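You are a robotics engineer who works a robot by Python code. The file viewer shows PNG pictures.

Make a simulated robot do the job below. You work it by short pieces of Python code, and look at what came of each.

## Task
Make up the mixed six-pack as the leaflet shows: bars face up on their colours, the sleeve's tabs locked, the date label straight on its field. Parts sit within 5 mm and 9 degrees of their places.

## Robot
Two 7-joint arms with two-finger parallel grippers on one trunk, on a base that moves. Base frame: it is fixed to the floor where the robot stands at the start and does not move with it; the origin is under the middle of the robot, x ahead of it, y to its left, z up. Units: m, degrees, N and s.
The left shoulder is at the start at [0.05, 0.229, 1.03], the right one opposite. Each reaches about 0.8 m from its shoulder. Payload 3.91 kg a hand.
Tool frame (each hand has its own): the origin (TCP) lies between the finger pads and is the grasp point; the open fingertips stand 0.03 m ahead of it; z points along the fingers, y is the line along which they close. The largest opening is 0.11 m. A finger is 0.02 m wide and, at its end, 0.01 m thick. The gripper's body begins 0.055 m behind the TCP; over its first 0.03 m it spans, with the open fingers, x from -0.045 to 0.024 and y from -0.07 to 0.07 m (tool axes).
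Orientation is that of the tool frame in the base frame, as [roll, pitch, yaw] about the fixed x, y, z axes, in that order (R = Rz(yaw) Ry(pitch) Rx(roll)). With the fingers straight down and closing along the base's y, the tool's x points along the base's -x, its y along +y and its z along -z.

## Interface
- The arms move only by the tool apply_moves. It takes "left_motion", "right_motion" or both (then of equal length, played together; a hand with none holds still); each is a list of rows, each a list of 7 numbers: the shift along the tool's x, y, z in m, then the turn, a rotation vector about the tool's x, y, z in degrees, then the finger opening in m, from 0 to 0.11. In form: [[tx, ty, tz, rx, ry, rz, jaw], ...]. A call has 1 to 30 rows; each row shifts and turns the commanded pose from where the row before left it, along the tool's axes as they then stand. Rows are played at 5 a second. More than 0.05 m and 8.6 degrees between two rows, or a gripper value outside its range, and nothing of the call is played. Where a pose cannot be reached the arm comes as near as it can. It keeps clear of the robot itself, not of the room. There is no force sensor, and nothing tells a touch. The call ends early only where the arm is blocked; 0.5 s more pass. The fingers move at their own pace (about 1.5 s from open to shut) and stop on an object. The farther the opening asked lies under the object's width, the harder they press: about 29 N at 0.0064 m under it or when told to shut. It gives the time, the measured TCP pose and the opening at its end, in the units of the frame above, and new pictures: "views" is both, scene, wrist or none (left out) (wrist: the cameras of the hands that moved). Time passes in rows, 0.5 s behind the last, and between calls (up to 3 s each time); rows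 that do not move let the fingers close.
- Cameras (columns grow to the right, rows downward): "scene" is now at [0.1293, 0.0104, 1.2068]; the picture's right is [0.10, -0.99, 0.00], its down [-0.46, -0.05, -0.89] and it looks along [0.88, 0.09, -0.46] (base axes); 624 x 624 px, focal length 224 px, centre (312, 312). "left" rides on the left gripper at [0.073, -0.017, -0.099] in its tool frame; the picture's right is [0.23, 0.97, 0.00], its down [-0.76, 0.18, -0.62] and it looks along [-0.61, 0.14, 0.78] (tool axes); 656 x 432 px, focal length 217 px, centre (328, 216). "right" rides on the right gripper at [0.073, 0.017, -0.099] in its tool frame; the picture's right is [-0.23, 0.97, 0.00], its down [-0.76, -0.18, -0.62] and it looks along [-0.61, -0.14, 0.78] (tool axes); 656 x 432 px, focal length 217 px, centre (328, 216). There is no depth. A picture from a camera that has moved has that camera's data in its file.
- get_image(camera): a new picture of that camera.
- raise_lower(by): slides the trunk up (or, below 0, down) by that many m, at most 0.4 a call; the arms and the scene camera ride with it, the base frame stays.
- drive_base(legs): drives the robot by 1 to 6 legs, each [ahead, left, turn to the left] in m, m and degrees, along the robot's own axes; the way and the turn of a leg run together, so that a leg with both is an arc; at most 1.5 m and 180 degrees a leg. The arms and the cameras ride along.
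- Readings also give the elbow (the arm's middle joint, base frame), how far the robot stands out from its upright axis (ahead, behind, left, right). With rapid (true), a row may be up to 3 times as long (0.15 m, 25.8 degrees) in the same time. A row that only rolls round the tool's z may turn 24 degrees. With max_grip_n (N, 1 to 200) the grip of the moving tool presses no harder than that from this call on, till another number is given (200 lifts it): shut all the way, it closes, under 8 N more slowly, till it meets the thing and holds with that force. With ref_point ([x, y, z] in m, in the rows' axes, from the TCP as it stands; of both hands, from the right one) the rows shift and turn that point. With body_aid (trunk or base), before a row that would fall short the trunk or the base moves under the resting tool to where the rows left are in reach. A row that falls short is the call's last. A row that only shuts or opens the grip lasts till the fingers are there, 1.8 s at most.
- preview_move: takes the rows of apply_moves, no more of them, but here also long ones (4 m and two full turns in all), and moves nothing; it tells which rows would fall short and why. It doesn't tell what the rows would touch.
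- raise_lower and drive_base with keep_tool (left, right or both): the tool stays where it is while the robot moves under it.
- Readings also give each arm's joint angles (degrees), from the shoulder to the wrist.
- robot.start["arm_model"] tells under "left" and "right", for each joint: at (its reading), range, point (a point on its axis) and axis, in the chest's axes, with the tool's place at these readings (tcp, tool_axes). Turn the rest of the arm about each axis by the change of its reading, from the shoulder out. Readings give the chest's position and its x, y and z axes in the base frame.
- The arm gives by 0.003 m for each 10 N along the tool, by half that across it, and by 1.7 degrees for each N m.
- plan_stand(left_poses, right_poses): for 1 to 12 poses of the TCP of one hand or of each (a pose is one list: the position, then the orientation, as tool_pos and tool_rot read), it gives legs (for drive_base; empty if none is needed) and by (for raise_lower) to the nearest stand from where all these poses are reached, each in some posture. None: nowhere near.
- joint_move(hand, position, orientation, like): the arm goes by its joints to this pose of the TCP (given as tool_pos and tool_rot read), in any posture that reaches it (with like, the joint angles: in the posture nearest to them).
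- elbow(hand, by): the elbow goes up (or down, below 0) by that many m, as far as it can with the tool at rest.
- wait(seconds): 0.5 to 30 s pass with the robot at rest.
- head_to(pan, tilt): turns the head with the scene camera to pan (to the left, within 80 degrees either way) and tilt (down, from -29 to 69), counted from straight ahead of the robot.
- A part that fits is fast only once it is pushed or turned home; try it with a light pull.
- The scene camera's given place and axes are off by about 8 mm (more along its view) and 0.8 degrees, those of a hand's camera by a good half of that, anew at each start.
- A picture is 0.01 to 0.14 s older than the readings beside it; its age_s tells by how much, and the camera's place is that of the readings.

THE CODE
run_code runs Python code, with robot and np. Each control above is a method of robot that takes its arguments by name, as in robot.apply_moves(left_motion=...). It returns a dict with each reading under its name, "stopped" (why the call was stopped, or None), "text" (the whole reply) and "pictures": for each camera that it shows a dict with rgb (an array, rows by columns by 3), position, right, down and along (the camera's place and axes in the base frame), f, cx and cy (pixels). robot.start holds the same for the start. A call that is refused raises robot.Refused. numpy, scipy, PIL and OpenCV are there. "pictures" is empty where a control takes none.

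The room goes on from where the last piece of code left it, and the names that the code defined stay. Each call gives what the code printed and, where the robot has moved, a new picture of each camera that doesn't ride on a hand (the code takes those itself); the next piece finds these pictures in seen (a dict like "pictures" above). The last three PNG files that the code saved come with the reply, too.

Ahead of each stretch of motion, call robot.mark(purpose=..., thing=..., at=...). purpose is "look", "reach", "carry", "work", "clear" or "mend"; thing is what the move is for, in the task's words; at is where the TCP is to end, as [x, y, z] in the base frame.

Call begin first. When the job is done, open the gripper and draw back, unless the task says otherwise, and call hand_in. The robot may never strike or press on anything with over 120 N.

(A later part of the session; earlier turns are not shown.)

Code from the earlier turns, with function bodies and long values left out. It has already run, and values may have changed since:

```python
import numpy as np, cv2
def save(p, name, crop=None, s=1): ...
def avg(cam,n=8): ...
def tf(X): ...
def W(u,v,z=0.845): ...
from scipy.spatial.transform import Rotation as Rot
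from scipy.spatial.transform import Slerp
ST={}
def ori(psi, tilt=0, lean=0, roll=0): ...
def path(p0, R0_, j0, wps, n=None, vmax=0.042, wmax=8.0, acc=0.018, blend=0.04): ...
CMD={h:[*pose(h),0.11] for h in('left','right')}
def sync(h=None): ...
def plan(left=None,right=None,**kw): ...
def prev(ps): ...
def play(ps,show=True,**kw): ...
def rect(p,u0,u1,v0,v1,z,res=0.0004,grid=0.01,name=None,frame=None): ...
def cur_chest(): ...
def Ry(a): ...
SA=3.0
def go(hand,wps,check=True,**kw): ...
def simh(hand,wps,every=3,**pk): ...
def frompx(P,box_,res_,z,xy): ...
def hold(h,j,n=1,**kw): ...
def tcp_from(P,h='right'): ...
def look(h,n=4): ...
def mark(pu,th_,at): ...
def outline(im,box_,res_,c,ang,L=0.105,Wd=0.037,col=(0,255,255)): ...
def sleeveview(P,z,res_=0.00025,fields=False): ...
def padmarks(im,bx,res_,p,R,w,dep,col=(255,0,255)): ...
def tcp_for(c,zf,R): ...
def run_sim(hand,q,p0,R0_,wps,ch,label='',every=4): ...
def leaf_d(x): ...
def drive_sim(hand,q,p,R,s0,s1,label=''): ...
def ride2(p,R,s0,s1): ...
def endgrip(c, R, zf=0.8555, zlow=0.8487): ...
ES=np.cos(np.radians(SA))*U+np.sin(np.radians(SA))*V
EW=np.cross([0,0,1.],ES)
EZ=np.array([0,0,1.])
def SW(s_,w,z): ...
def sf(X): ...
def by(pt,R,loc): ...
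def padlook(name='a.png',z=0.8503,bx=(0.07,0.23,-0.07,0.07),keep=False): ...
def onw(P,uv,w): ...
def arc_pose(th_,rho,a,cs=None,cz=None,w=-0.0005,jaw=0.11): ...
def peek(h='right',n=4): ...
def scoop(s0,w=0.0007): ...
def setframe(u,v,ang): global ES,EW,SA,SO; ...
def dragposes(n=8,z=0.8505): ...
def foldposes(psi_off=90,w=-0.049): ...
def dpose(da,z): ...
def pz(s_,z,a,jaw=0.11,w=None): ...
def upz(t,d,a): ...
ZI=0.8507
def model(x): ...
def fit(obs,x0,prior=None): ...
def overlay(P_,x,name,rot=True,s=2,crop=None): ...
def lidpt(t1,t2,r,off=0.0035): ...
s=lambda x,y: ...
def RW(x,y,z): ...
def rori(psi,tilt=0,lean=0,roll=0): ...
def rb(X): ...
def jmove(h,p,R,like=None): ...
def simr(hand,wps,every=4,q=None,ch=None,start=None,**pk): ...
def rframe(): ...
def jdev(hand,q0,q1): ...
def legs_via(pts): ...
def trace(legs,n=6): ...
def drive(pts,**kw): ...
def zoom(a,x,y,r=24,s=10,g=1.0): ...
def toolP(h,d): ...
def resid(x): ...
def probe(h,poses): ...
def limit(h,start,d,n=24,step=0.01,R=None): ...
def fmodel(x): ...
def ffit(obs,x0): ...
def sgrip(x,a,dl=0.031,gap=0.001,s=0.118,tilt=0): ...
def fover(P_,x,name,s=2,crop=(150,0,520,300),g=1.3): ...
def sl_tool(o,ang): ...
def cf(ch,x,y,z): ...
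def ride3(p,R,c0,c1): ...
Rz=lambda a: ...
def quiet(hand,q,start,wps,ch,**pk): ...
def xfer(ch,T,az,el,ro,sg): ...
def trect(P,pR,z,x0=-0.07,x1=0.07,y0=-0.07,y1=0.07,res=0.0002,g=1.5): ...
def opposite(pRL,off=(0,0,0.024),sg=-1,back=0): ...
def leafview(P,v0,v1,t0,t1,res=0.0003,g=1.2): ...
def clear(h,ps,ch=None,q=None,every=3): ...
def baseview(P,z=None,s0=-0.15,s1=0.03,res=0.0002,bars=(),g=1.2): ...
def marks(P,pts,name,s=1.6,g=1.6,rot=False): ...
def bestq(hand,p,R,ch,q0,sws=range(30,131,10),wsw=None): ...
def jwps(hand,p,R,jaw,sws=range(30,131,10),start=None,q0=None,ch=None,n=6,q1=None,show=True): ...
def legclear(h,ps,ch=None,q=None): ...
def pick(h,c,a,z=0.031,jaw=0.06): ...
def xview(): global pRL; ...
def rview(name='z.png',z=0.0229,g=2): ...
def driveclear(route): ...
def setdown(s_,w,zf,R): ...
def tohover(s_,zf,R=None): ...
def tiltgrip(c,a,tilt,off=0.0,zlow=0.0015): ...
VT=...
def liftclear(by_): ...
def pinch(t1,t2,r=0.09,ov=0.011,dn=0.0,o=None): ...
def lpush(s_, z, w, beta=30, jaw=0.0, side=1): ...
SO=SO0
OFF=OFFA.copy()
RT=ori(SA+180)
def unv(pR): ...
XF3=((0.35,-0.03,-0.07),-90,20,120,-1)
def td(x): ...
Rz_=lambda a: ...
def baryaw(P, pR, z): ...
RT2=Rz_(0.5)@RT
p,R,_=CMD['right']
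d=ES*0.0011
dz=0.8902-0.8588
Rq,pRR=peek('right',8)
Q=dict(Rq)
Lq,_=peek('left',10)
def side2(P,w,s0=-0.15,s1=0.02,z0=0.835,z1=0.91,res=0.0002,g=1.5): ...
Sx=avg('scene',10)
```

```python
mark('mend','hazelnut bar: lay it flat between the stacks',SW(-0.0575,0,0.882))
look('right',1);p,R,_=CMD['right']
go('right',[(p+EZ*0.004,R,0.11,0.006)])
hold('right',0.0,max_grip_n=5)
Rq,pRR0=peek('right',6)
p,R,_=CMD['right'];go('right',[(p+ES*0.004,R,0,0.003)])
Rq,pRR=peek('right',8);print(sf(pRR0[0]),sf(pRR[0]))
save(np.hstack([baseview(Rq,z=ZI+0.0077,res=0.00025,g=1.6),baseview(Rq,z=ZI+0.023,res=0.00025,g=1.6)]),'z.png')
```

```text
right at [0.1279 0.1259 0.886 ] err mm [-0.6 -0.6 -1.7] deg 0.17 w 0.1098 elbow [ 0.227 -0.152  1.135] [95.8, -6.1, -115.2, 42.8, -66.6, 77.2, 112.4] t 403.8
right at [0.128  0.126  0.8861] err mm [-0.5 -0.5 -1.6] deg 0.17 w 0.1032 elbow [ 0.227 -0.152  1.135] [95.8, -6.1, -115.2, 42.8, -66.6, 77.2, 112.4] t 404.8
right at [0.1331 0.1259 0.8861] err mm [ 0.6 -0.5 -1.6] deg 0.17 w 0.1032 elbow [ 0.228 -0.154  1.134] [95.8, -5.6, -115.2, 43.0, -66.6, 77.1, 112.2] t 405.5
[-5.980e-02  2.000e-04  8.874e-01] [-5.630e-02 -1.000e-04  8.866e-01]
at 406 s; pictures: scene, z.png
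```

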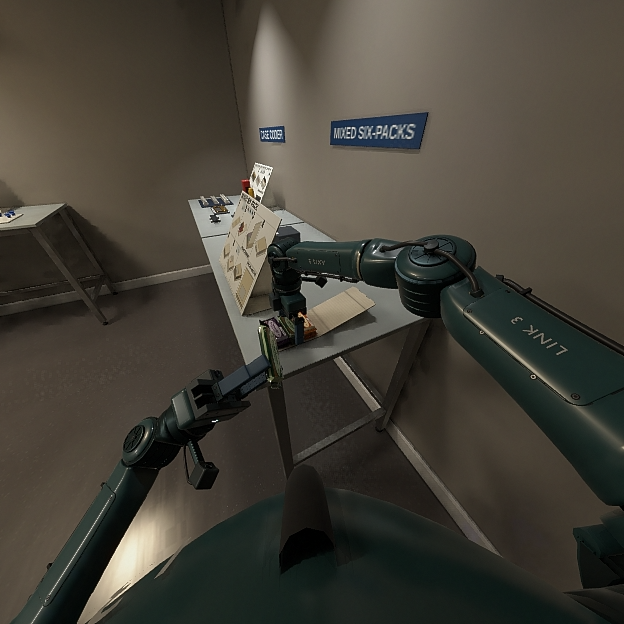

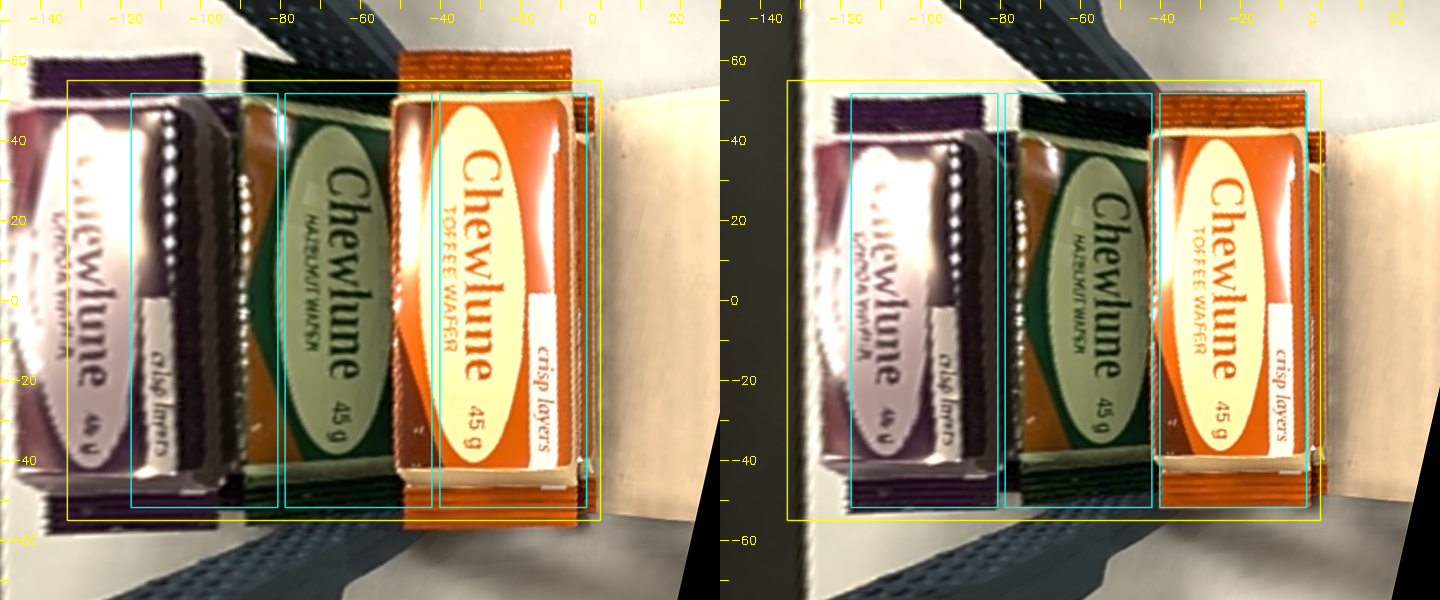

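```python
p,R,_=CMD['right'];go('right',[(p-EZ*0.0072-ES*0.0005,R,0,0.003)])
Rq,pRR=peek('right',8);print(sf(pRR[0]))
save(np.hstack([baseview(Rq,z=ZI+0.0077,res=0.00025,g=1.6),baseview(Rq,z=ZI+0.023,res=0.00025,g=1.6)]),'z.png')
```

```text
right at [0.1312 0.1269 0.8831] err mm [-0.8  0.5  2.6] deg 0.28 w 0.1034 elbow [ 0.228 -0.153  1.134] [95.2, -6.1, -115.2, 41.9, -66.7, 77.0, 111.7] t 406.7
[-5.630e-02  2.000e-04  8.832e-01]
at 407 s; pictures: scene, z.png
```

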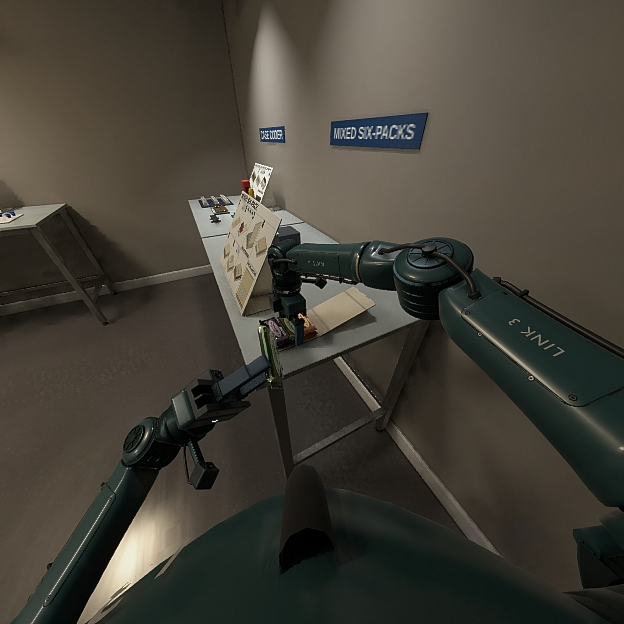

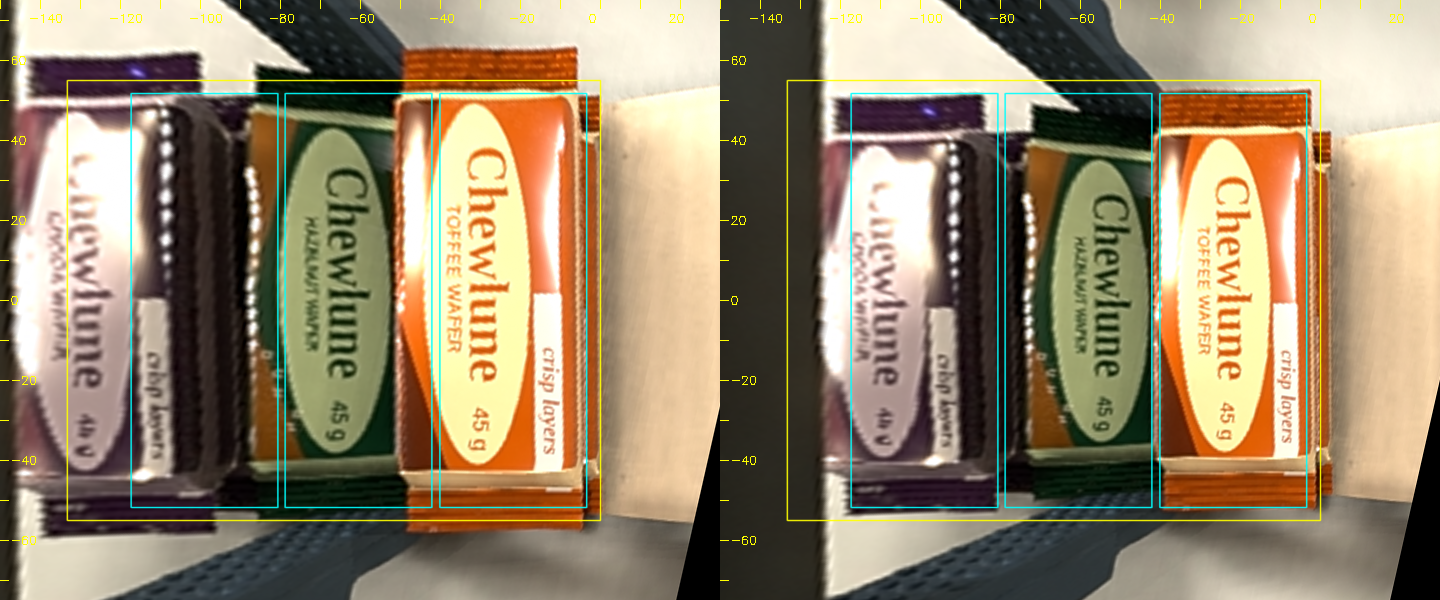

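```python
p,R,_=CMD['right'];play({'right':[(p+EZ*0.002,R,0.0),(p+EZ*0.003,R,0.11),(p+EZ*0.003,R,0.11)]})
Rq,pRR=peek('right',8);print(sf(pRR[0]),[sf(pRR[0]+pRR[1]@[0,y,0.0297]) for y in(-0.055,0.055)])
save(np.hstack([baseview(Rq,z=ZI+0.0077,res=0.00025,g=1.6),baseview(Rq,z=ZI+0.023,res=0.00025,g=1.6)]),'z.png')
Lq,_=peek('left',10);save(side2(Lq,-0.052),'z2.png')
```

```text
right at [0.1305 0.1262 0.8821] err mm [-1.5 -0.3 -1.4] deg 0.3 w 0.1098 elbow [ 0.227 -0.156  1.132] [95.3, -6.0, -115.2, 42.4, -66.7, 77.1, 111.9] t 407.7
[-5.710e-02 -4.000e-04  8.822e-01] [array([-0.0574,  0.0546,  0.8525]), array([-0.057 , -0.0554,  0.8525])]
at 408 s; pictures: scene, z.png, z2.png
```

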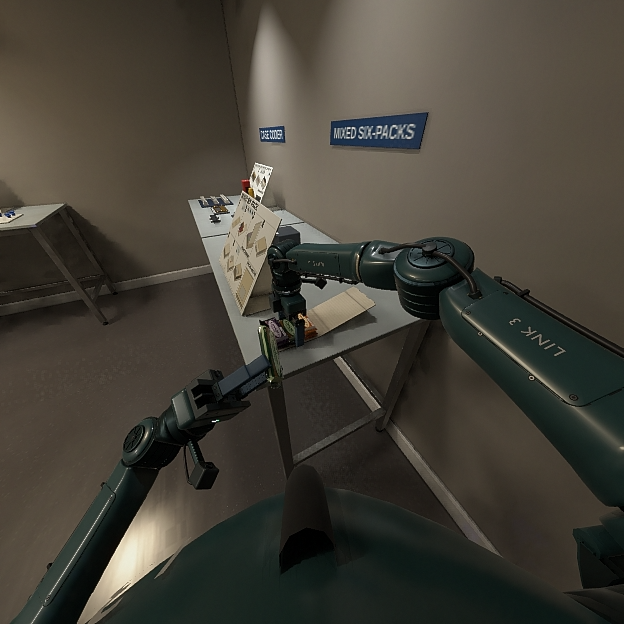

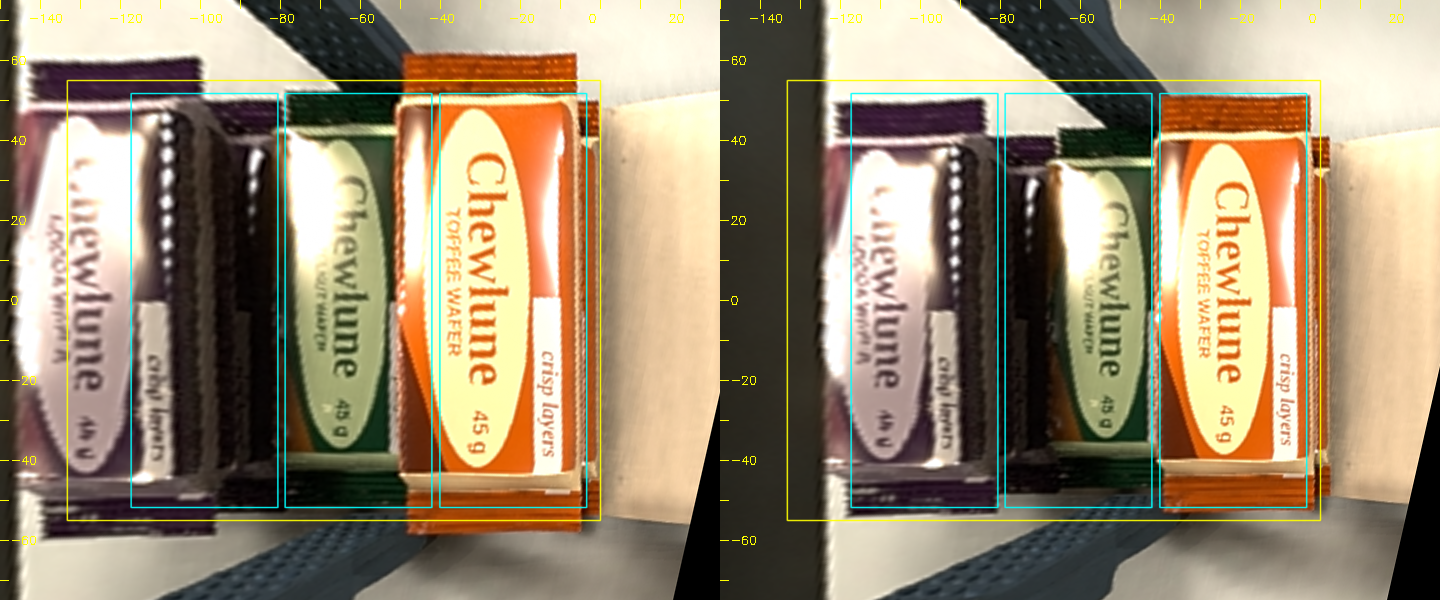

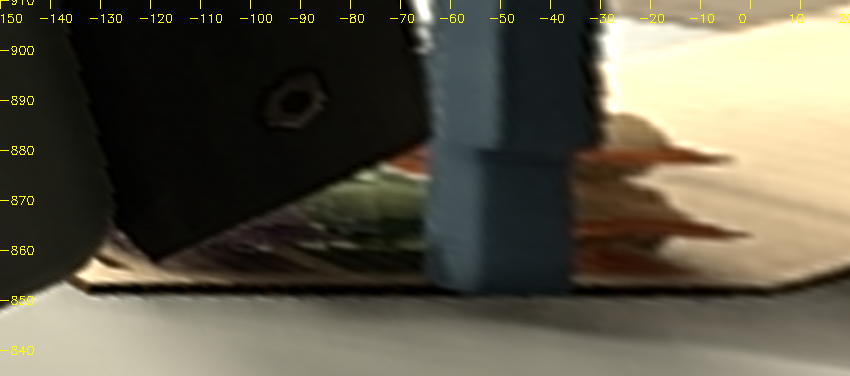

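```python
look('right',1);p,R,_=CMD['right']
k=1 if R[:,1]@EW>0 else -1;FT=np.array([0,k*0.055,0.0297]);tip=p+R@FT
Rl_=Rot.from_rotvec(ES*np.radians(-2.6)).as_matrix()@R
t1=tip+EW*0.0018;t2=t1-EZ*0.0042
print(sf(by(t2,Rl_,FT)+Rl_@[0,-k*0.055,0.0297]),sf(t2))
mark('work','sleeve: push it toward the table end for the fold',by(t2-EW*0.022,Rl_,FT))
go('right',[(by(t1,R,FT),R,0.11,0.003),(by(t2,Rl_,FT),Rl_,0.11,0.006)],blend=0.0005)
Rq,pRR=peek('right',8);print([sf(pRR[0]+pRR[1]@[0,y,0.0297]) for y in(-0.055,0.055)])
go('right',[(by(t2-EW*0.008,Rl_,FT),Rl_,0.11,0.004)])
Rq2,pRR=peek('right',8);print([sf(pRR[0]+pRR[1]@[0,y,0.0297]) for y in(-0.055,0.055)])
save(np.hstack([baseview(Rq,z=ZI+0.0077,res=0.00025,g=1.6),baseview(Rq2,z=ZI+0.0077,res=0.00025,g=1.6)]),'z.png')
```

```text
[-0.057  -0.0535  0.8533] [-0.0574  0.0564  0.8483]
right at [0.1309 0.1277 0.8825] err mm [-1.  -0.5  2. ] deg 0.35 w 0.1097 elbow [ 0.211 -0.151  1.125] [93.8, -8.8, -115.1, 35.7, -65.7, 80.7, 108.7] t 408.6
[array([-0.0585,  0.0566,  0.8513]), array([-0.0581, -0.0533,  0.8554])]
right at [0.1318 0.1226 0.8816] err mm [-0.1  2.4  1.1] deg 0.73 w 0.1098 elbow [ 0.223 -0.153  1.131] [94.9, -6.6, -115.2, 40.9, -66.2, 79.0, 111.1] t 409.4
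[array([-0.0564,  0.0495,  0.8522]), array([-0.0559, -0.0605,  0.8555])]
at 410 s; pictures: scene, z.png
```

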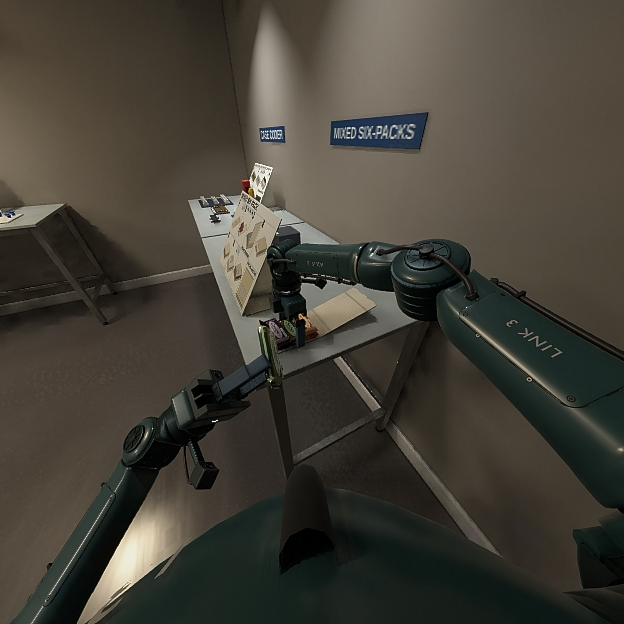

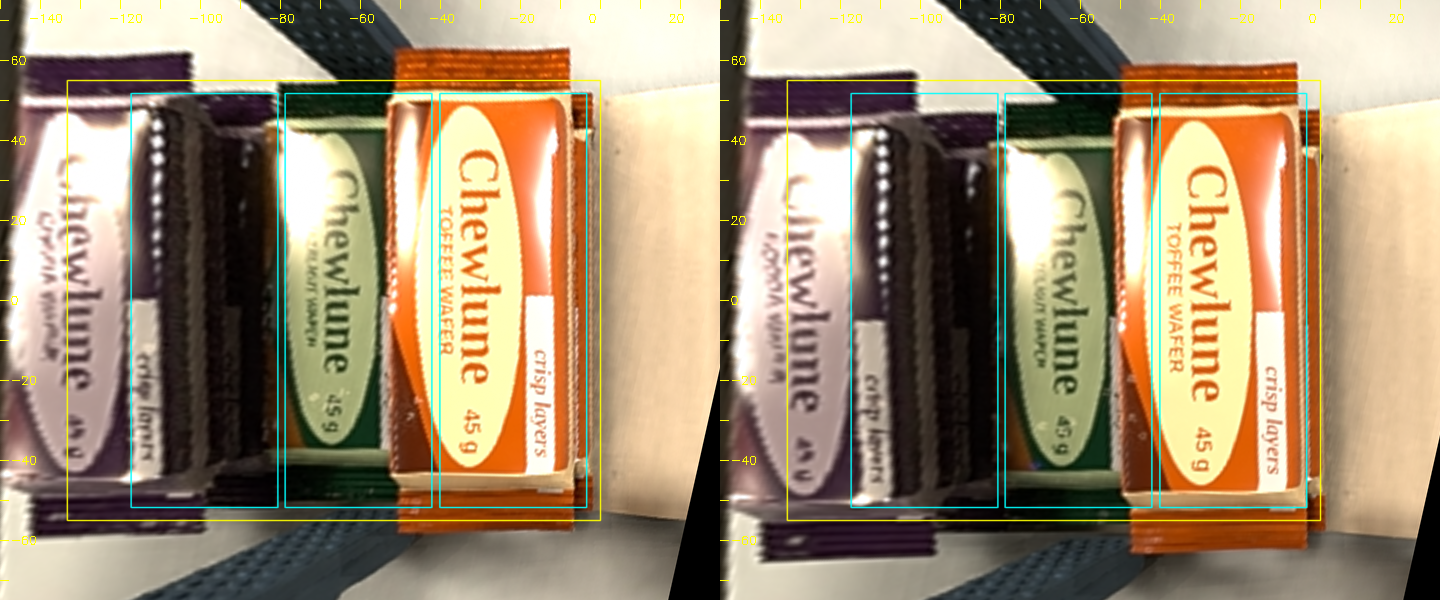

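```python
t3=t2+EZ*0.001
go('right',[(by(t3-EW*0.024,Rl_,FT),Rl_,0.11,0.005)])
mark('clear','sleeve',by(t3-EW*0.021+EZ*0.07,R,FT))
go('right',[(by(t3-EW*0.0205+EZ*0.004,R,FT),R,0.11,0.004),(by(t3-EW*0.0205+EZ*0.035,R,FT),R,0.11,0.015),(by(t3-EW*0.0205+EZ*0.07,R,FT),R,0.11)],blend=0.002)
Rq=look('right',8);setframe(0.189,0.1055,0)
save(np.hstack([baseview(Rq,z=ZI,res=0.00025,g=1.3),baseview(Rq,z=ZI+0.023,res=0.00025,g=1.3)]),'z.png');save(np.rot90(Rq['rgb'],2),'r.png',s=1.6)
```

```text
right at [0.1328 0.1055 0.8825] err mm [0.9 1.2 1. ] deg 0.36 w 0.1098 elbow [ 0.24  -0.159  1.143] [98.2, -3.2, -118.0, 49.9, -63.6, 76.4, 114.7] t 410.6
right at [0.1312 0.1076 0.9496] err mm [-0.7  1.3  0.6] deg 0.3 w 0.1098 elbow [ 0.246 -0.168  1.184] [105.1, -1.5, -115.1, 52.7, -62.2, 80.1, 116.0] t 412.7
at 413 s; pictures: scene, z.png, r.png
```

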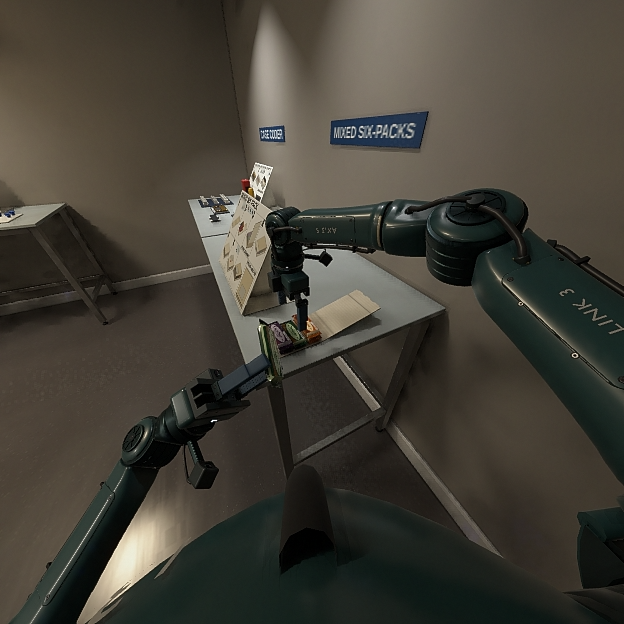

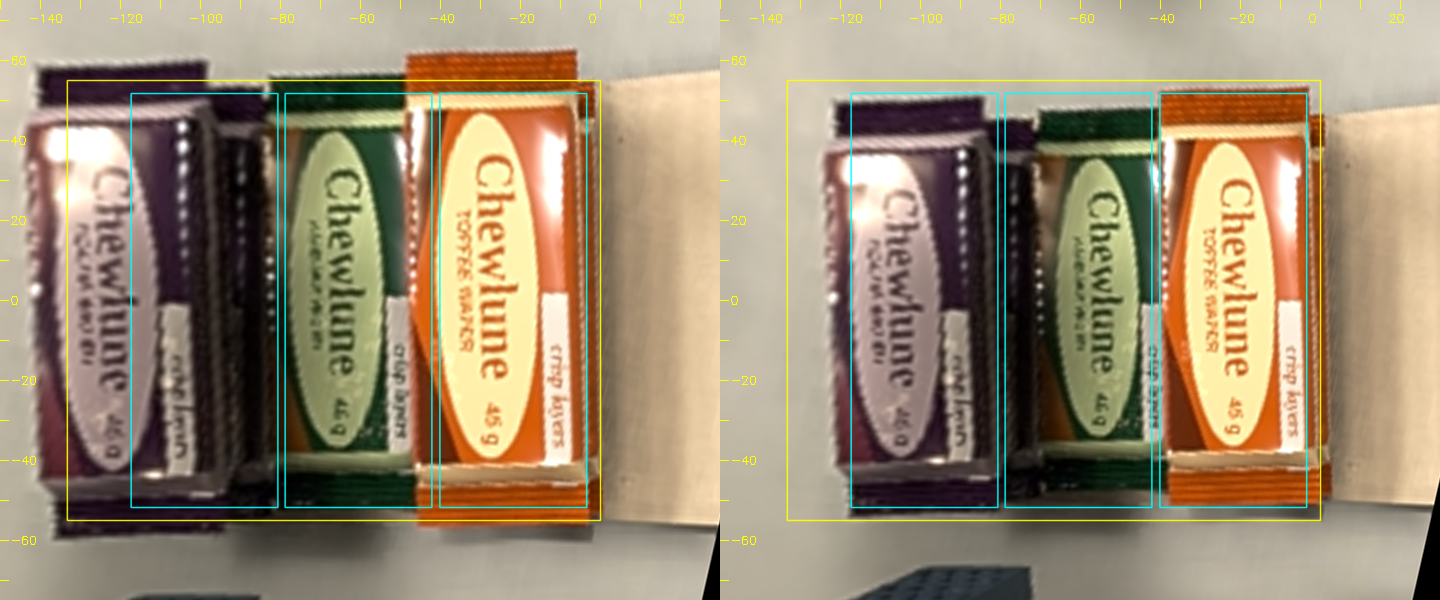

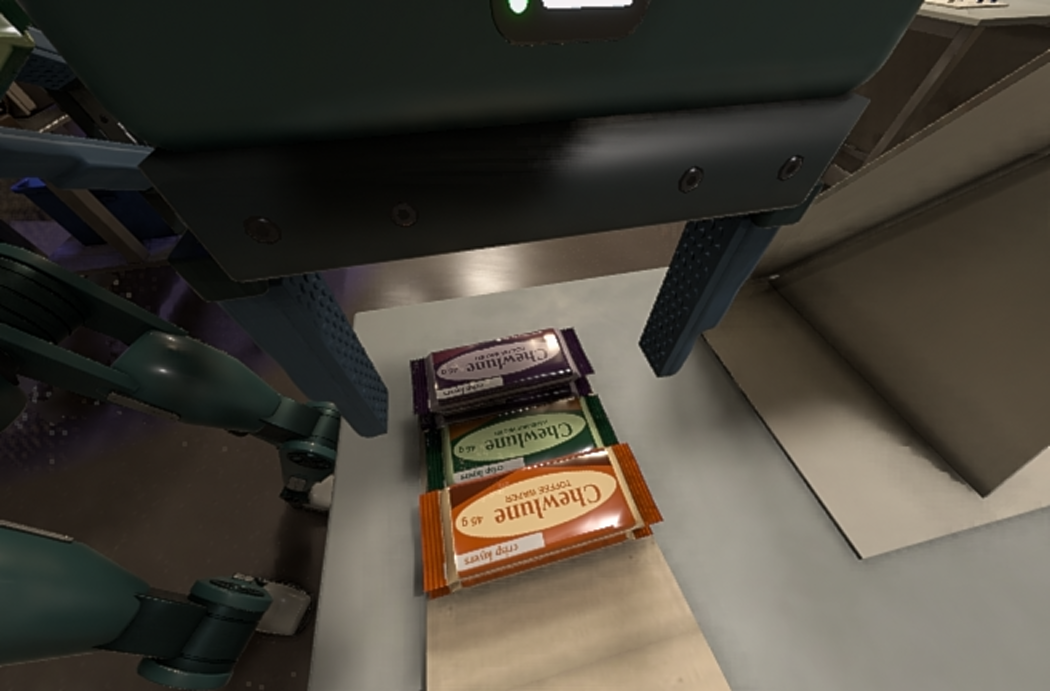

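```python
setframe(0.189,0.105,0.8);sync('left');ch=cur_chest()
av,RLv=xfer(ch,*XF3)[0];a,RL=unv((av,RLv));b,RR=opposite((av,RLv),off=(0,0,0.0255),back=0.075);b2,_=opposite((av,RLv),off=(0,0,0.0255),back=0.045)
wr=jwps('right',b,RR,0.11,q1=bestq('right',b,RR,ch,np.array([60,65,-55,125,-50,50,-75])))+[(b2,RR,0.11)]
q,ps=simr('right',wr,every=5,blend=0.05);clear('right',ps)
ps=plan(left=[(a,RL,0)],right=wr,blend=0.05);print(len(ps['left']));clear('left',ps['left'])
print('hand gap',[round(float(min(np.linalg.norm(p+R@np.array(k)-(pl+Rl@(VT[0]+VT[1]@[x,0,0.025]))) for k in([0.095,0.017,-0.1],[0,0.06,0.03],[0,-0.06,0.03],[0,0.09,-0.1],[0,-0.09,-0.1]) for x in(-0.05,0,0.05))),3) for (p,R,_),(pl,Rl,_2) in zip(ps['right'],ps['left'])])
print('low',min(min((p+R@[0,y,0.03])[2] for y in(-0.06,0.06)) for p,R,_ in ps['right']));prev(ps);
```

```text
aim q [ 68.  73. -59. 127. -39.  49. -84.]
0 [ 0.56   0.006 -0.164] [ 105.   -0. -114.   54.  -62.   79.  113.] e 0.0000 elb [ 0.35 -0.21  0.07] dq 3
5 [ 0.522  0.002 -0.179] [  98.   13. -105.   67.  -59.   74.   80.] e 0.0000 elb [ 0.35 -0.28  0.04] dq 7
10 [ 0.487 -0.011 -0.163] [ 91.  26. -93.  80. -56.  69.  44.] e 0.0000 elb [ 0.34 -0.35  0.  ] dq 7
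15 [ 0.454 -0.04  -0.127] [ 82.  40. -81.  94. -53.  64.   8.] e 0.0000 elb [ 0.3  -0.41 -0.03] dq 7
20 [ 0.417 -0.077 -0.085] [ 73.  53. -68. 108. -50.  59. -28.] e 0.0000 elb [ 0.25 -0.47 -0.05] dq 7
25 [ 0.37  -0.112 -0.048] [ 63.  66. -54. 122. -46.  54. -65.] e 0.0000 elb [ 0.18 -0.5  -0.05] dq 7
29 [ 0.35  -0.095 -0.046] [ 61.  67. -52. 128. -49.  47. -75.] e 0.0000 elb [ 0.18 -0.51 -0.06] dq 2
maxerr 0.0000 limmargin 16 rows 30
leaflet 0.059 table 0.038 max u 0.522
30
leaflet 0.305 table 0.069 max u 0.118
hand gap [0.119, 0.127, 0.139, 0.151, 0.163, 0.174, 0.178, 0.163, 0.15, 0.137, 0.123, 0.111, 0.097, 0.081, 0.066, 0.052, 0.041, 0.035, 0.034, 0.028, 0.029, 0.037, 0.046, 0.055, 0.056, 0.06, 0.065, 0.067, 0.051, 0.04]
low 0.8888775991546206
every row is in reach
at 413 s; pictures: scene
```

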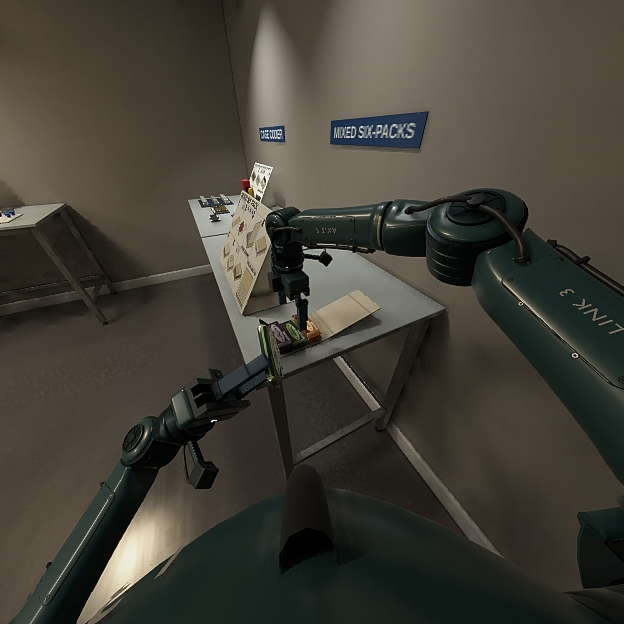

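```python
wr2=[(w[0]+EZ*dz-rframe()[2]*dy,w[1],w[2]) for w,dz,dy in zip(wr,(0.035,0.045,0.04,0.025,0.01,0,0),(0.01,0.02,0.025,0.02,0.01,0,0))]
q,pr=simr('right',wr2,every=0,blend=0.05);clear('right',pr)
pl_=path(*CMD['left'],[(a,RL,0)],n=8);ps={'right':pr,'left':[tuple(CMD['left'])]*(len(pr)-8)+pl_}
print('hand gap',[round(float(min(np.linalg.norm(p+R@np.array(k)-(pl+Rl@(VT[0]+VT[1]@[x,0,0.025]))) for k in([0.095,0.017,-0.1],[0,0.06,0.03],[0,-0.06,0.03],[0,0.09,-0.1],[0,-0.09,-0.1]) for x in(-0.05,0,0.05))),3) for (p,R,_),(pl,Rl,_2) in zip(ps['right'],ps['left'])])
lo=min(min((p+R@[0,y,0.03])[2] for y in(-0.06,0.06)) for p,R,_ in pr);print('low',lo,len(pr))
if 'every row' in prev(ps)['text'] and lo>0.91:
    mark('mend','hazelnut bar: turn it face up from hand to hand',b2);play(ps)
    Rq=look('right',6);Lq,(pg,Rg)=peek('left',6);pRL=(pg+Rg@VT[0],Rg@VT[1])
    im,bx=trect(Rq,pRL,0.0255,y0=-0.035,y1=0.035,g=2.0);outline(im,bx,0.0002,(0,0),0,0.1035)
    im2,bx=trect(Lq,pRL,0.0255,y0=-0.035,y1=0.035,g=2.5);outline(im2,bx,0.0002,(0,0),0,0.1035);save(np.vstack([im,im2]),'z.png')
```

```text
maxerr 0.0000 limmargin 16 rows 30
leaflet 0.060 table 0.073 max u 0.522
hand gap [0.121, 0.132, 0.146, 0.161, 0.173, 0.173, 0.163, 0.146, 0.129, 0.112, 0.096, 0.083, 0.072, 0.065, 0.063, 0.067, 0.074, 0.084, 0.096, 0.104, 0.11, 0.118, 0.12, 0.117, 0.106, 0.094, 0.085, 0.076, 0.054, 0.04]
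low 0.9209435246884179 30
every row is in reach
right at [ 0.1449 -0.1295  1.0656] err mm [-0.6 -2.5 -0.2] deg 0.18 w 0.1098 elbow [ 0.461 -0.449  1.057] [60.0, 66.9, -52.4, 128.6, -49.5, 46.7, -75.1] t 419.2
left at [ 0.0612 -0.1103  1.0241] err mm [-0.5  1.7 -0.4] deg 0.21 w 0.0364 elbow [-0.345 -0.23   0.818] [0.1, 18.5, -28.6, 127.6, 116.9, -31.7, -15.5] t 419.2
at 419 s; pictures: scene, z.png
```

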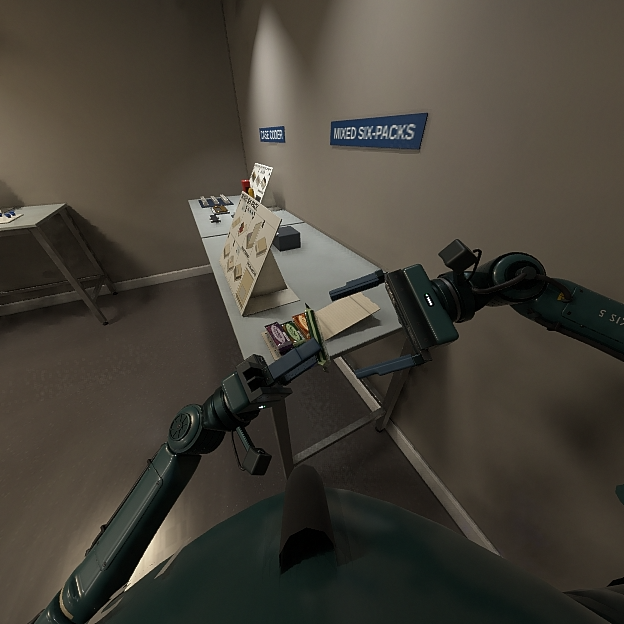

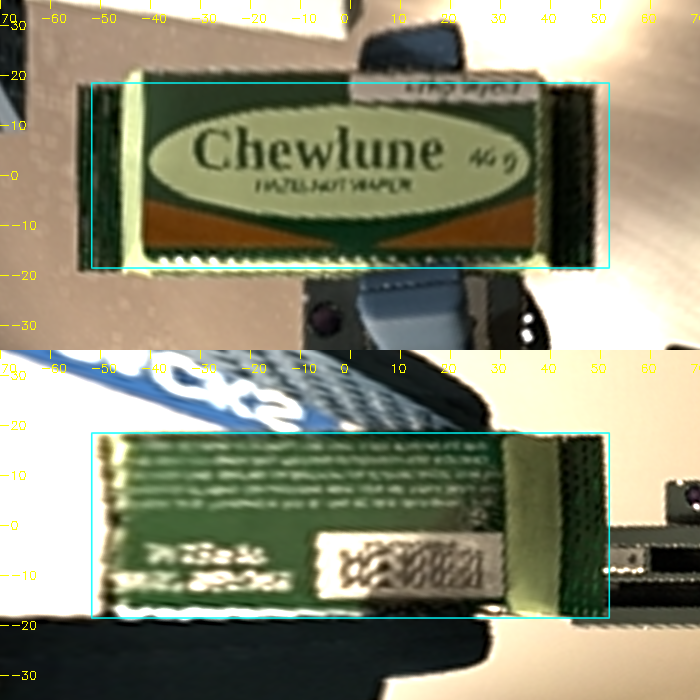

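```python
b,RR=opposite(pRL,off=(-0.0027,-0.0005,0.0255))
go('right',[(b,RR,0.11,0.015)]);rview('z0.png',g=1.3)
hold('right',0.0,max_grip_n=8)
if 0.100<ST['right_width']<0.1042:
    hold('left',0.06);rview('z2.png',g=1.3)
```

```text
right at [ 0.1067 -0.1089  1.051 ] err mm [ 0.5 -0.8  0.2] deg 0.1 w 0.1098 elbow [ 0.454 -0.405  1.042] [62.5, 58.7, -58.3, 128.5, -60.3, 42.2, -67.1] t 420.4
right at [ 0.1069 -0.1084  1.0511] err mm [ 0.7 -0.3  0.3] deg 0.22 w 0.1031 elbow [ 0.454 -0.405  1.042] [62.5, 58.6, -58.2, 128.4, -60.4, 42.2, -67.1] t 421.1
left at [ 0.0611 -0.1104  1.0238] err mm [-0.7  1.5 -0.7] deg 0.3 w 0.0595 elbow [-0.345 -0.23   0.818] [0.0, 18.5, -28.6, 127.6, 117.0, -31.7, -15.5] t 421.9
at 422 s; pictures: scene, z0.png, z2.png
```

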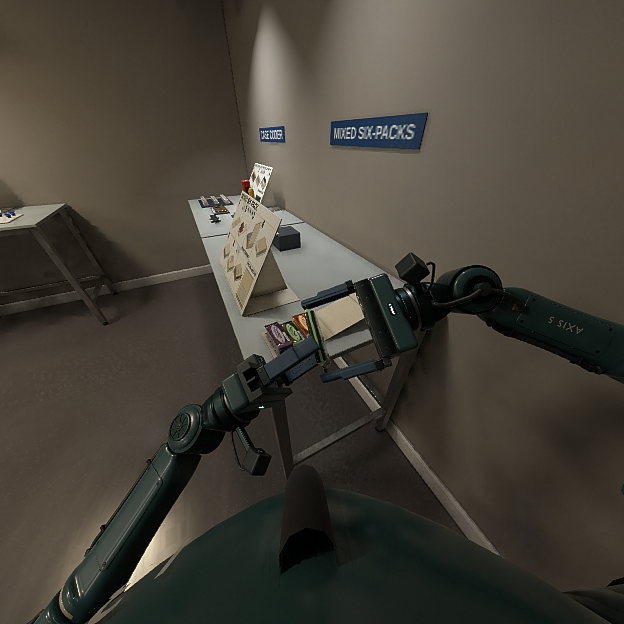

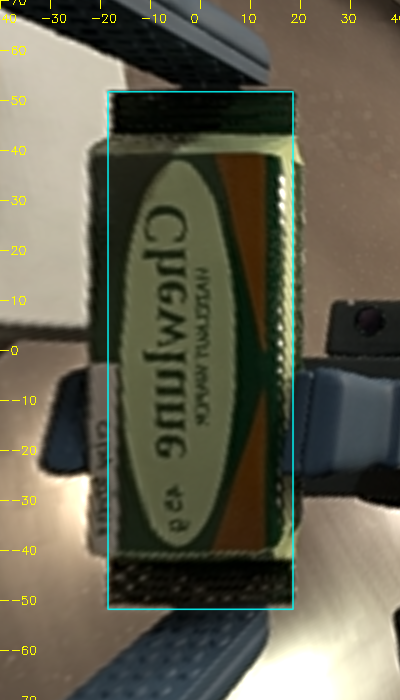

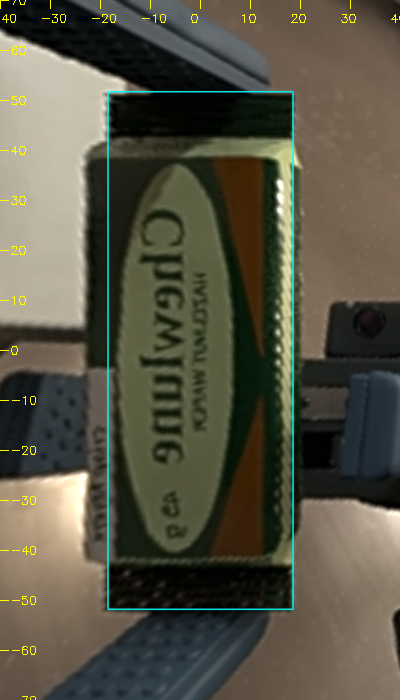

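```python
OFF=np.array([-0.0004,0,0.0228]);ZI=0.852;sync();ch=cur_chest()
p,Rr,_=CMD['right'];pl,Rl,_=CMD['left'];R0t=ori(SA);hv=SW(-0.0605,0,0.896)-R0t@OFF;sl=Slerp([0,1],Rot.from_matrix([Rr,R0t]))
wr=[(p-0.04*Rr[:,2],Rr,0),(cf(ch,0.47,-0.09,-0.08),sl(0.6).as_matrix(),0),(hv+EZ*0.05,R0t,0),(hv,R0t,0)]
q,pr=simr('right',wr,every=0);clear('right',pr)
lp,lR=lpush(-0.175,0.895,0.02,35,0.04,1);s2=Slerp([0,1],Rot.from_matrix([Rl,lR]))
for m,f_ in[((-0.06,-0.03,1.0),0.5),((-0.09,0.0,1.0),0.5),((-0.08,0.02,0.98),0.7)]:
    wl=[(pl-0.06*Rl[:,2],Rl,0.06),(W(*m),s2(f_).as_matrix(),0.04),(lp,lR,0.04)];q,me,mm,md,n,pts=quiet('left',ST['left_joint angles'],CMD['left'],wl,ch);print(m,q.round(0),round(me,3),round(mm),round(md),n,tf(pts[3]),end=' ');clear('left',path(*CMD['left'],wl))
```

```text
maxerr 0.0000 limmargin 15 rows 14
leaflet 0.056 table 0.041 max u 0.521
(-0.06, -0.03, 1.0) [  34.   31.  -20.  100.   77.  -75. -126.] 0.0 16 6 24 [-0.346 -0.068  0.902] leaflet 0.131 table 0.012 max u 0.104
(-0.09, 0.0, 1.0) [  34.   30.  -19.  100.   76.  -76. -126.] 0.0 16 6 24 [-0.342 -0.07   0.899] leaflet 0.131 table 0.012 max u 0.104
(-0.08, 0.02, 0.98) [  34.   30.  -19.  100.   76.  -76. -126.] 0.0 16 6 24 [-0.343 -0.069  0.899] leaflet 0.131 table 0.012 max u 0.104
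at 422 s; pictures: none, as the robot has not moved
```

```python
lp,lR=lpush(-0.235,0.90,0.02,35,0.04,1)
wl=[(pl-0.06*Rl[:,2],Rl,0.06),(W(-0.09,0.0,0.99),s2(0.55).as_matrix(),0.04),(lp,lR,0.04)]
ps=plan(left=wl,right=wr);simr('left',wl,every=0)
def handgap(ps):
    KP=lambda p,R,j:[p+R@np.array(k) for k in([0.095,0.03,-0.1],[0.095,-0.03,-0.1],[0,j/2+0.01,0.03],[0,-j/2-0.01,0.03],[0,0.08,-0.07],[0,-0.08,-0.07],[-0.045,0.08,-0.1],[-0.045,-0.08,-0.1])]
    return [round(float(min(np.linalg.norm(a-b) for a in KP(*r_) for b in KP(*l_))),3) for r_,l_ in zip(ps['right'],ps['left'])]
print(handgap(ps))
if 'every row' in prev(ps)['text']:
    mark('mend','hazelnut bar: onto its field',SW(-0.0605,0,0.898));play(ps)
    Rq=look('right',8);print(sf(CMD['right'][0]+CMD['right'][1]@OFF))
    save(np.hstack([baseview(Rq,res=0.00025),baseview(Rq,z=ZI+0.023,res=0.00025)]),'z.png');rview('z2.png',z=0.0228,g=1.5);Lq,_=peek('left',8);save(Lq,'l.png',s=1.6)
```

```text
maxerr 0.0000 limmargin 16 rows 24
[0.042, 0.068, 0.097, 0.111, 0.119, 0.128, 0.139, 0.151, 0.164, 0.178, 0.192, 0.205, 0.214, 0.213, 0.204, 0.193, 0.173, 0.152, 0.129, 0.116, 0.111, 0.102, 0.096, 0.093]
every row is in reach
left at [-0.0596  0.1204  0.9321] err mm [-0.5 -1.1 -1.3] deg 0.2 w 0.04 elbow [-0.383 -0.087  0.898] [27.8, 35.7, -10.7, 103.4, 82.1, -79.8, -129.8] t 427.2
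right at [0.1289 0.1063 0.9189] err mm [0.8 2.1 0.1] deg 0.22 w 0.1031 elbow [ 0.262 -0.163  1.11 ] [89.5, 1.3, -89.9, 53.9, -90.7, 89.8, -60.6] t 427.2
[-0.0599  0.0016  0.8966]
at 427 s; pictures: scene, z.png, z2.png, l.png
```

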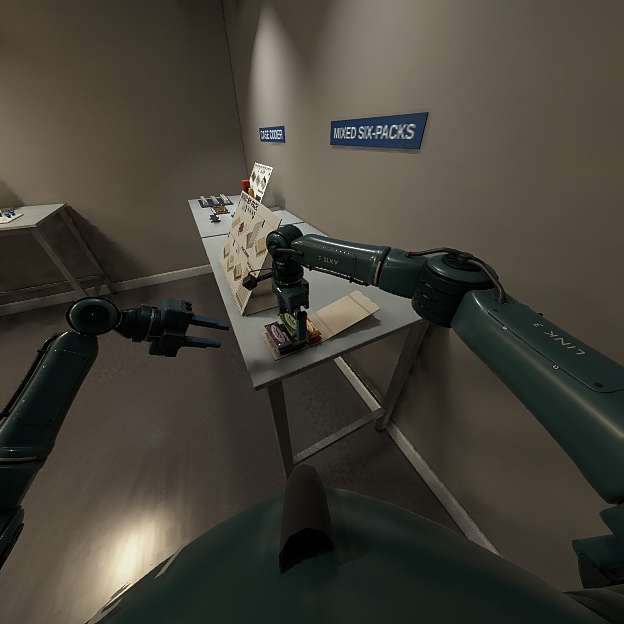

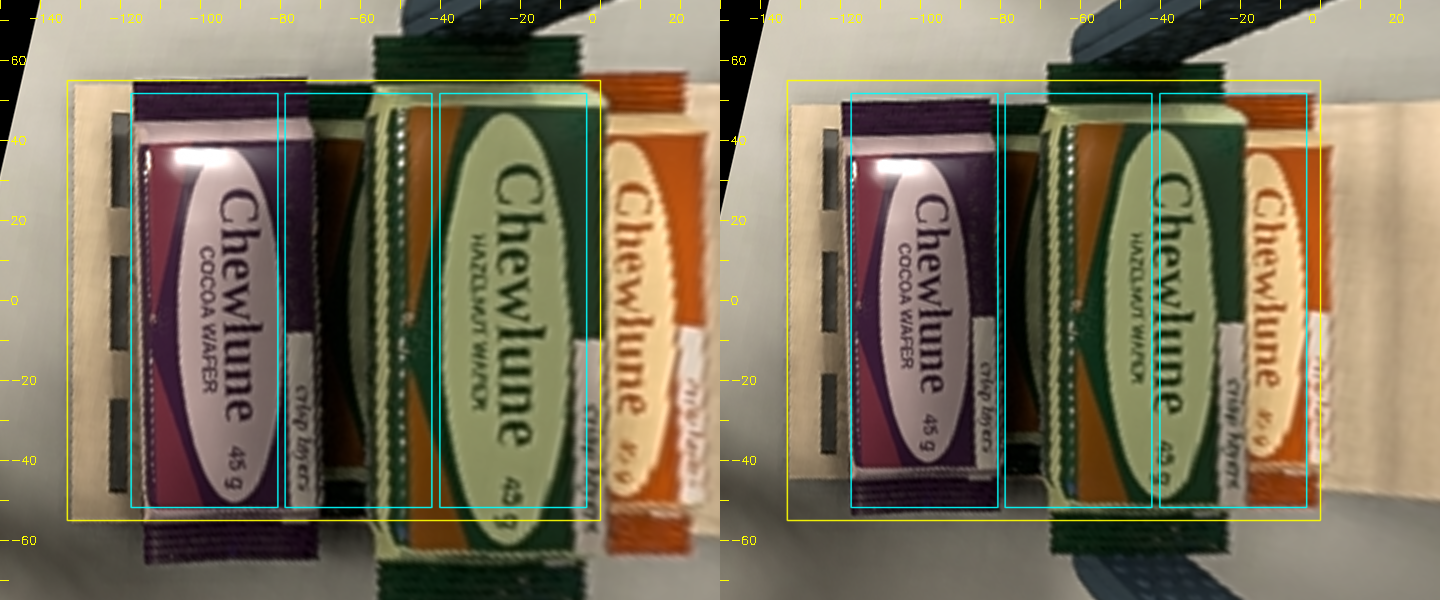

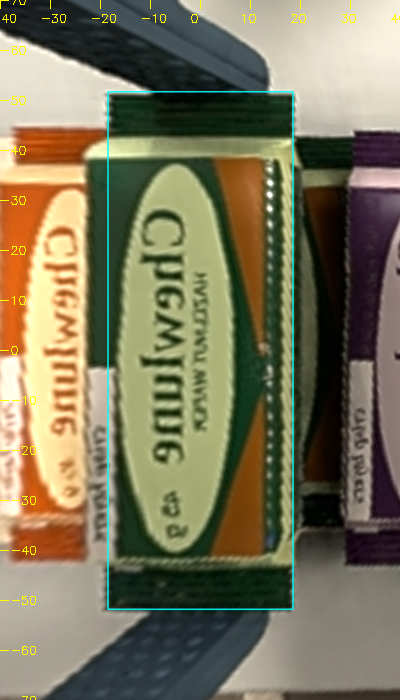

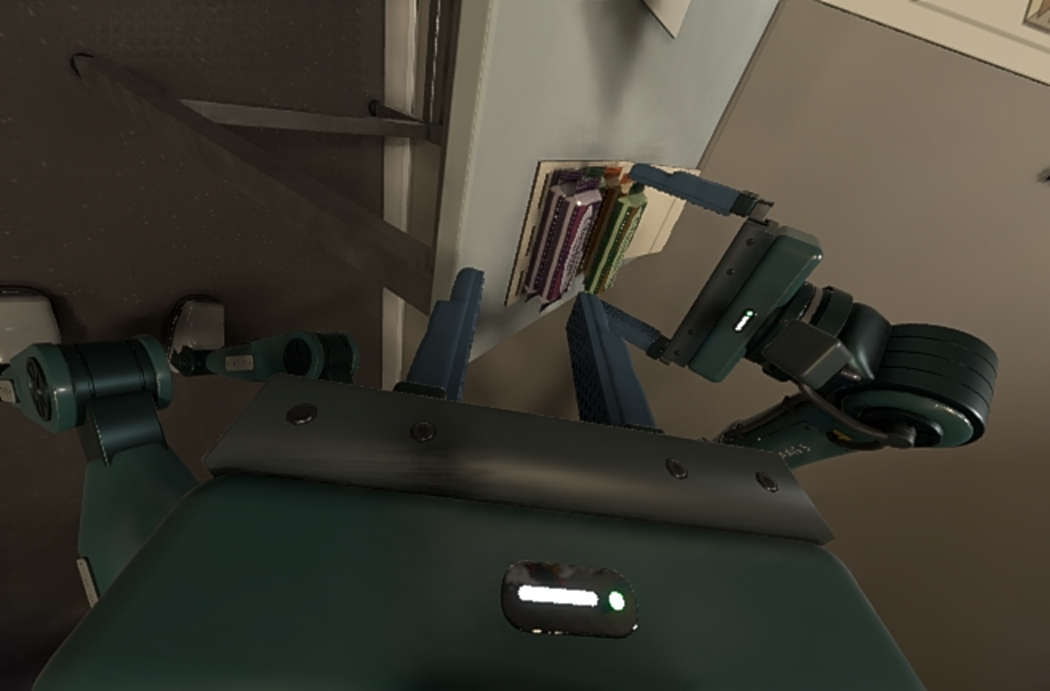

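```python
mark('carry','hazelnut bar',SW(-0.0592,0,0.898))
tgt=SW(-0.0590,-0.0005,0.8752)-R0t@OFF
go('right',[(tgt+EZ*0.016,R0t,0,0.006),(tgt,R0t,0,0.007)],blend=0.002)
Rq,pRR=peek('right',8);print(sf(pRR[0]+pRR[1]@OFF));save(baseview(Rq,z=ZI+0.023,res=0.00018),'z.png')
```

```text
right at [0.1288 0.1039 0.8968] err mm [-0.9  0.2 -1.2] deg 0.3 w 0.1031 elbow [ 0.264 -0.162  1.099] [87.5, 1.8, -90.9, 54.7, -91.7, 87.8, -60.2] t 428.3
[-6.020e-02  4.000e-04  8.741e-01]
at 428 s; pictures: scene, z.png
```

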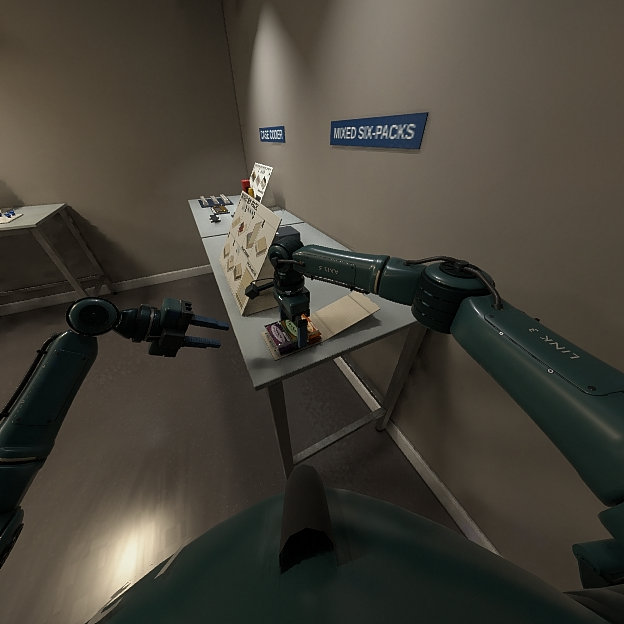

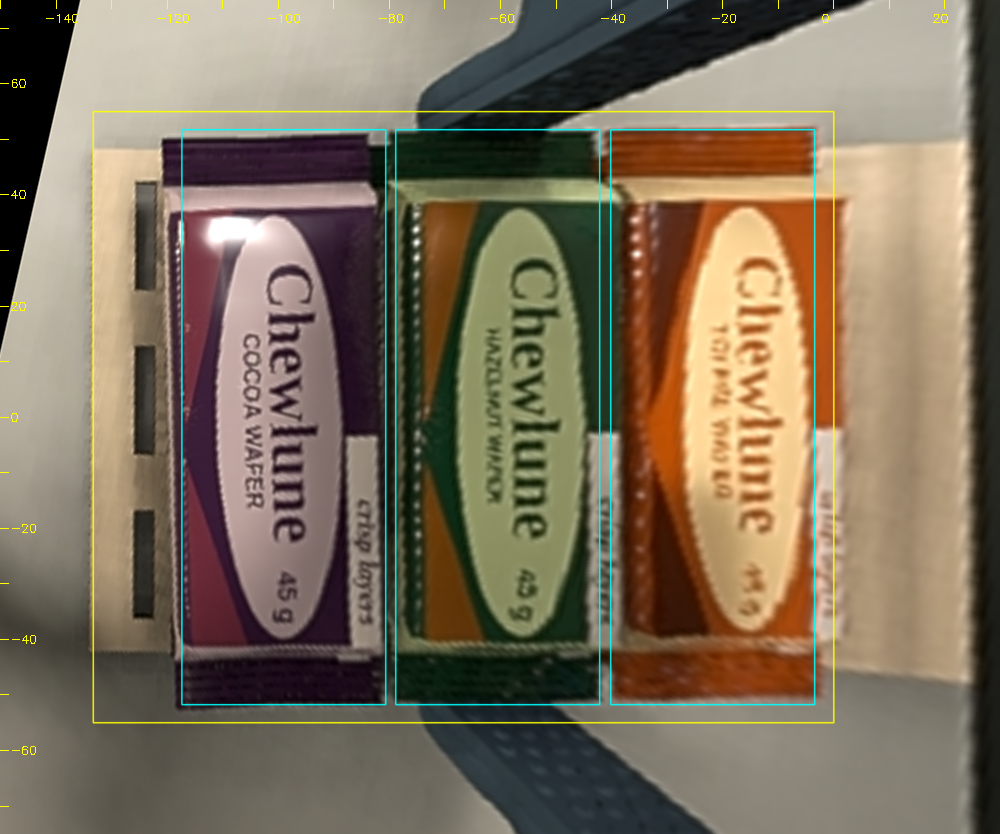

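```python
hold('right',0.11)
mark('clear','hazelnut bar',tgt+EZ*0.07)
go('right',[(tgt+EZ*0.02,R0t,0.11,0.015),(tgt+EZ*0.075,R0t,0.11)])
Rq=look('right',10);RA=Rq;save(np.rot90(Rq['rgb'],2),'r.png',s=1.6)
save(np.hstack([baseview(Rq,res=0.00025),baseview(Rq,z=ZI+0.023,res=0.00025)]),'z.png')
Sx=avg('scene',10);save(Sx,'s.png',crop=(250,270,400,370),s=7);Lq,_=peek('left',10);LA=Lq
```

```text
right at [0.129  0.1038 0.8968] err mm [-0.7  0.2 -1.2] deg 0.46 w 0.11 elbow [ 0.263 -0.164  1.098] [87.5, 1.8, -90.9, 54.8, -91.7, 87.8, -59.7] t 428.9
right at [0.1295 0.1041 0.9741] err mm [-0.1  0.4  1.1] deg 0.44 w 0.11 elbow [ 0.265 -0.165  1.138] [94.4, 1.4, -87.5, 53.7, -88.2, 94.7, -60.2] t 430.3
at 430 s; pictures: scene, r.png, z.png, s.png
```

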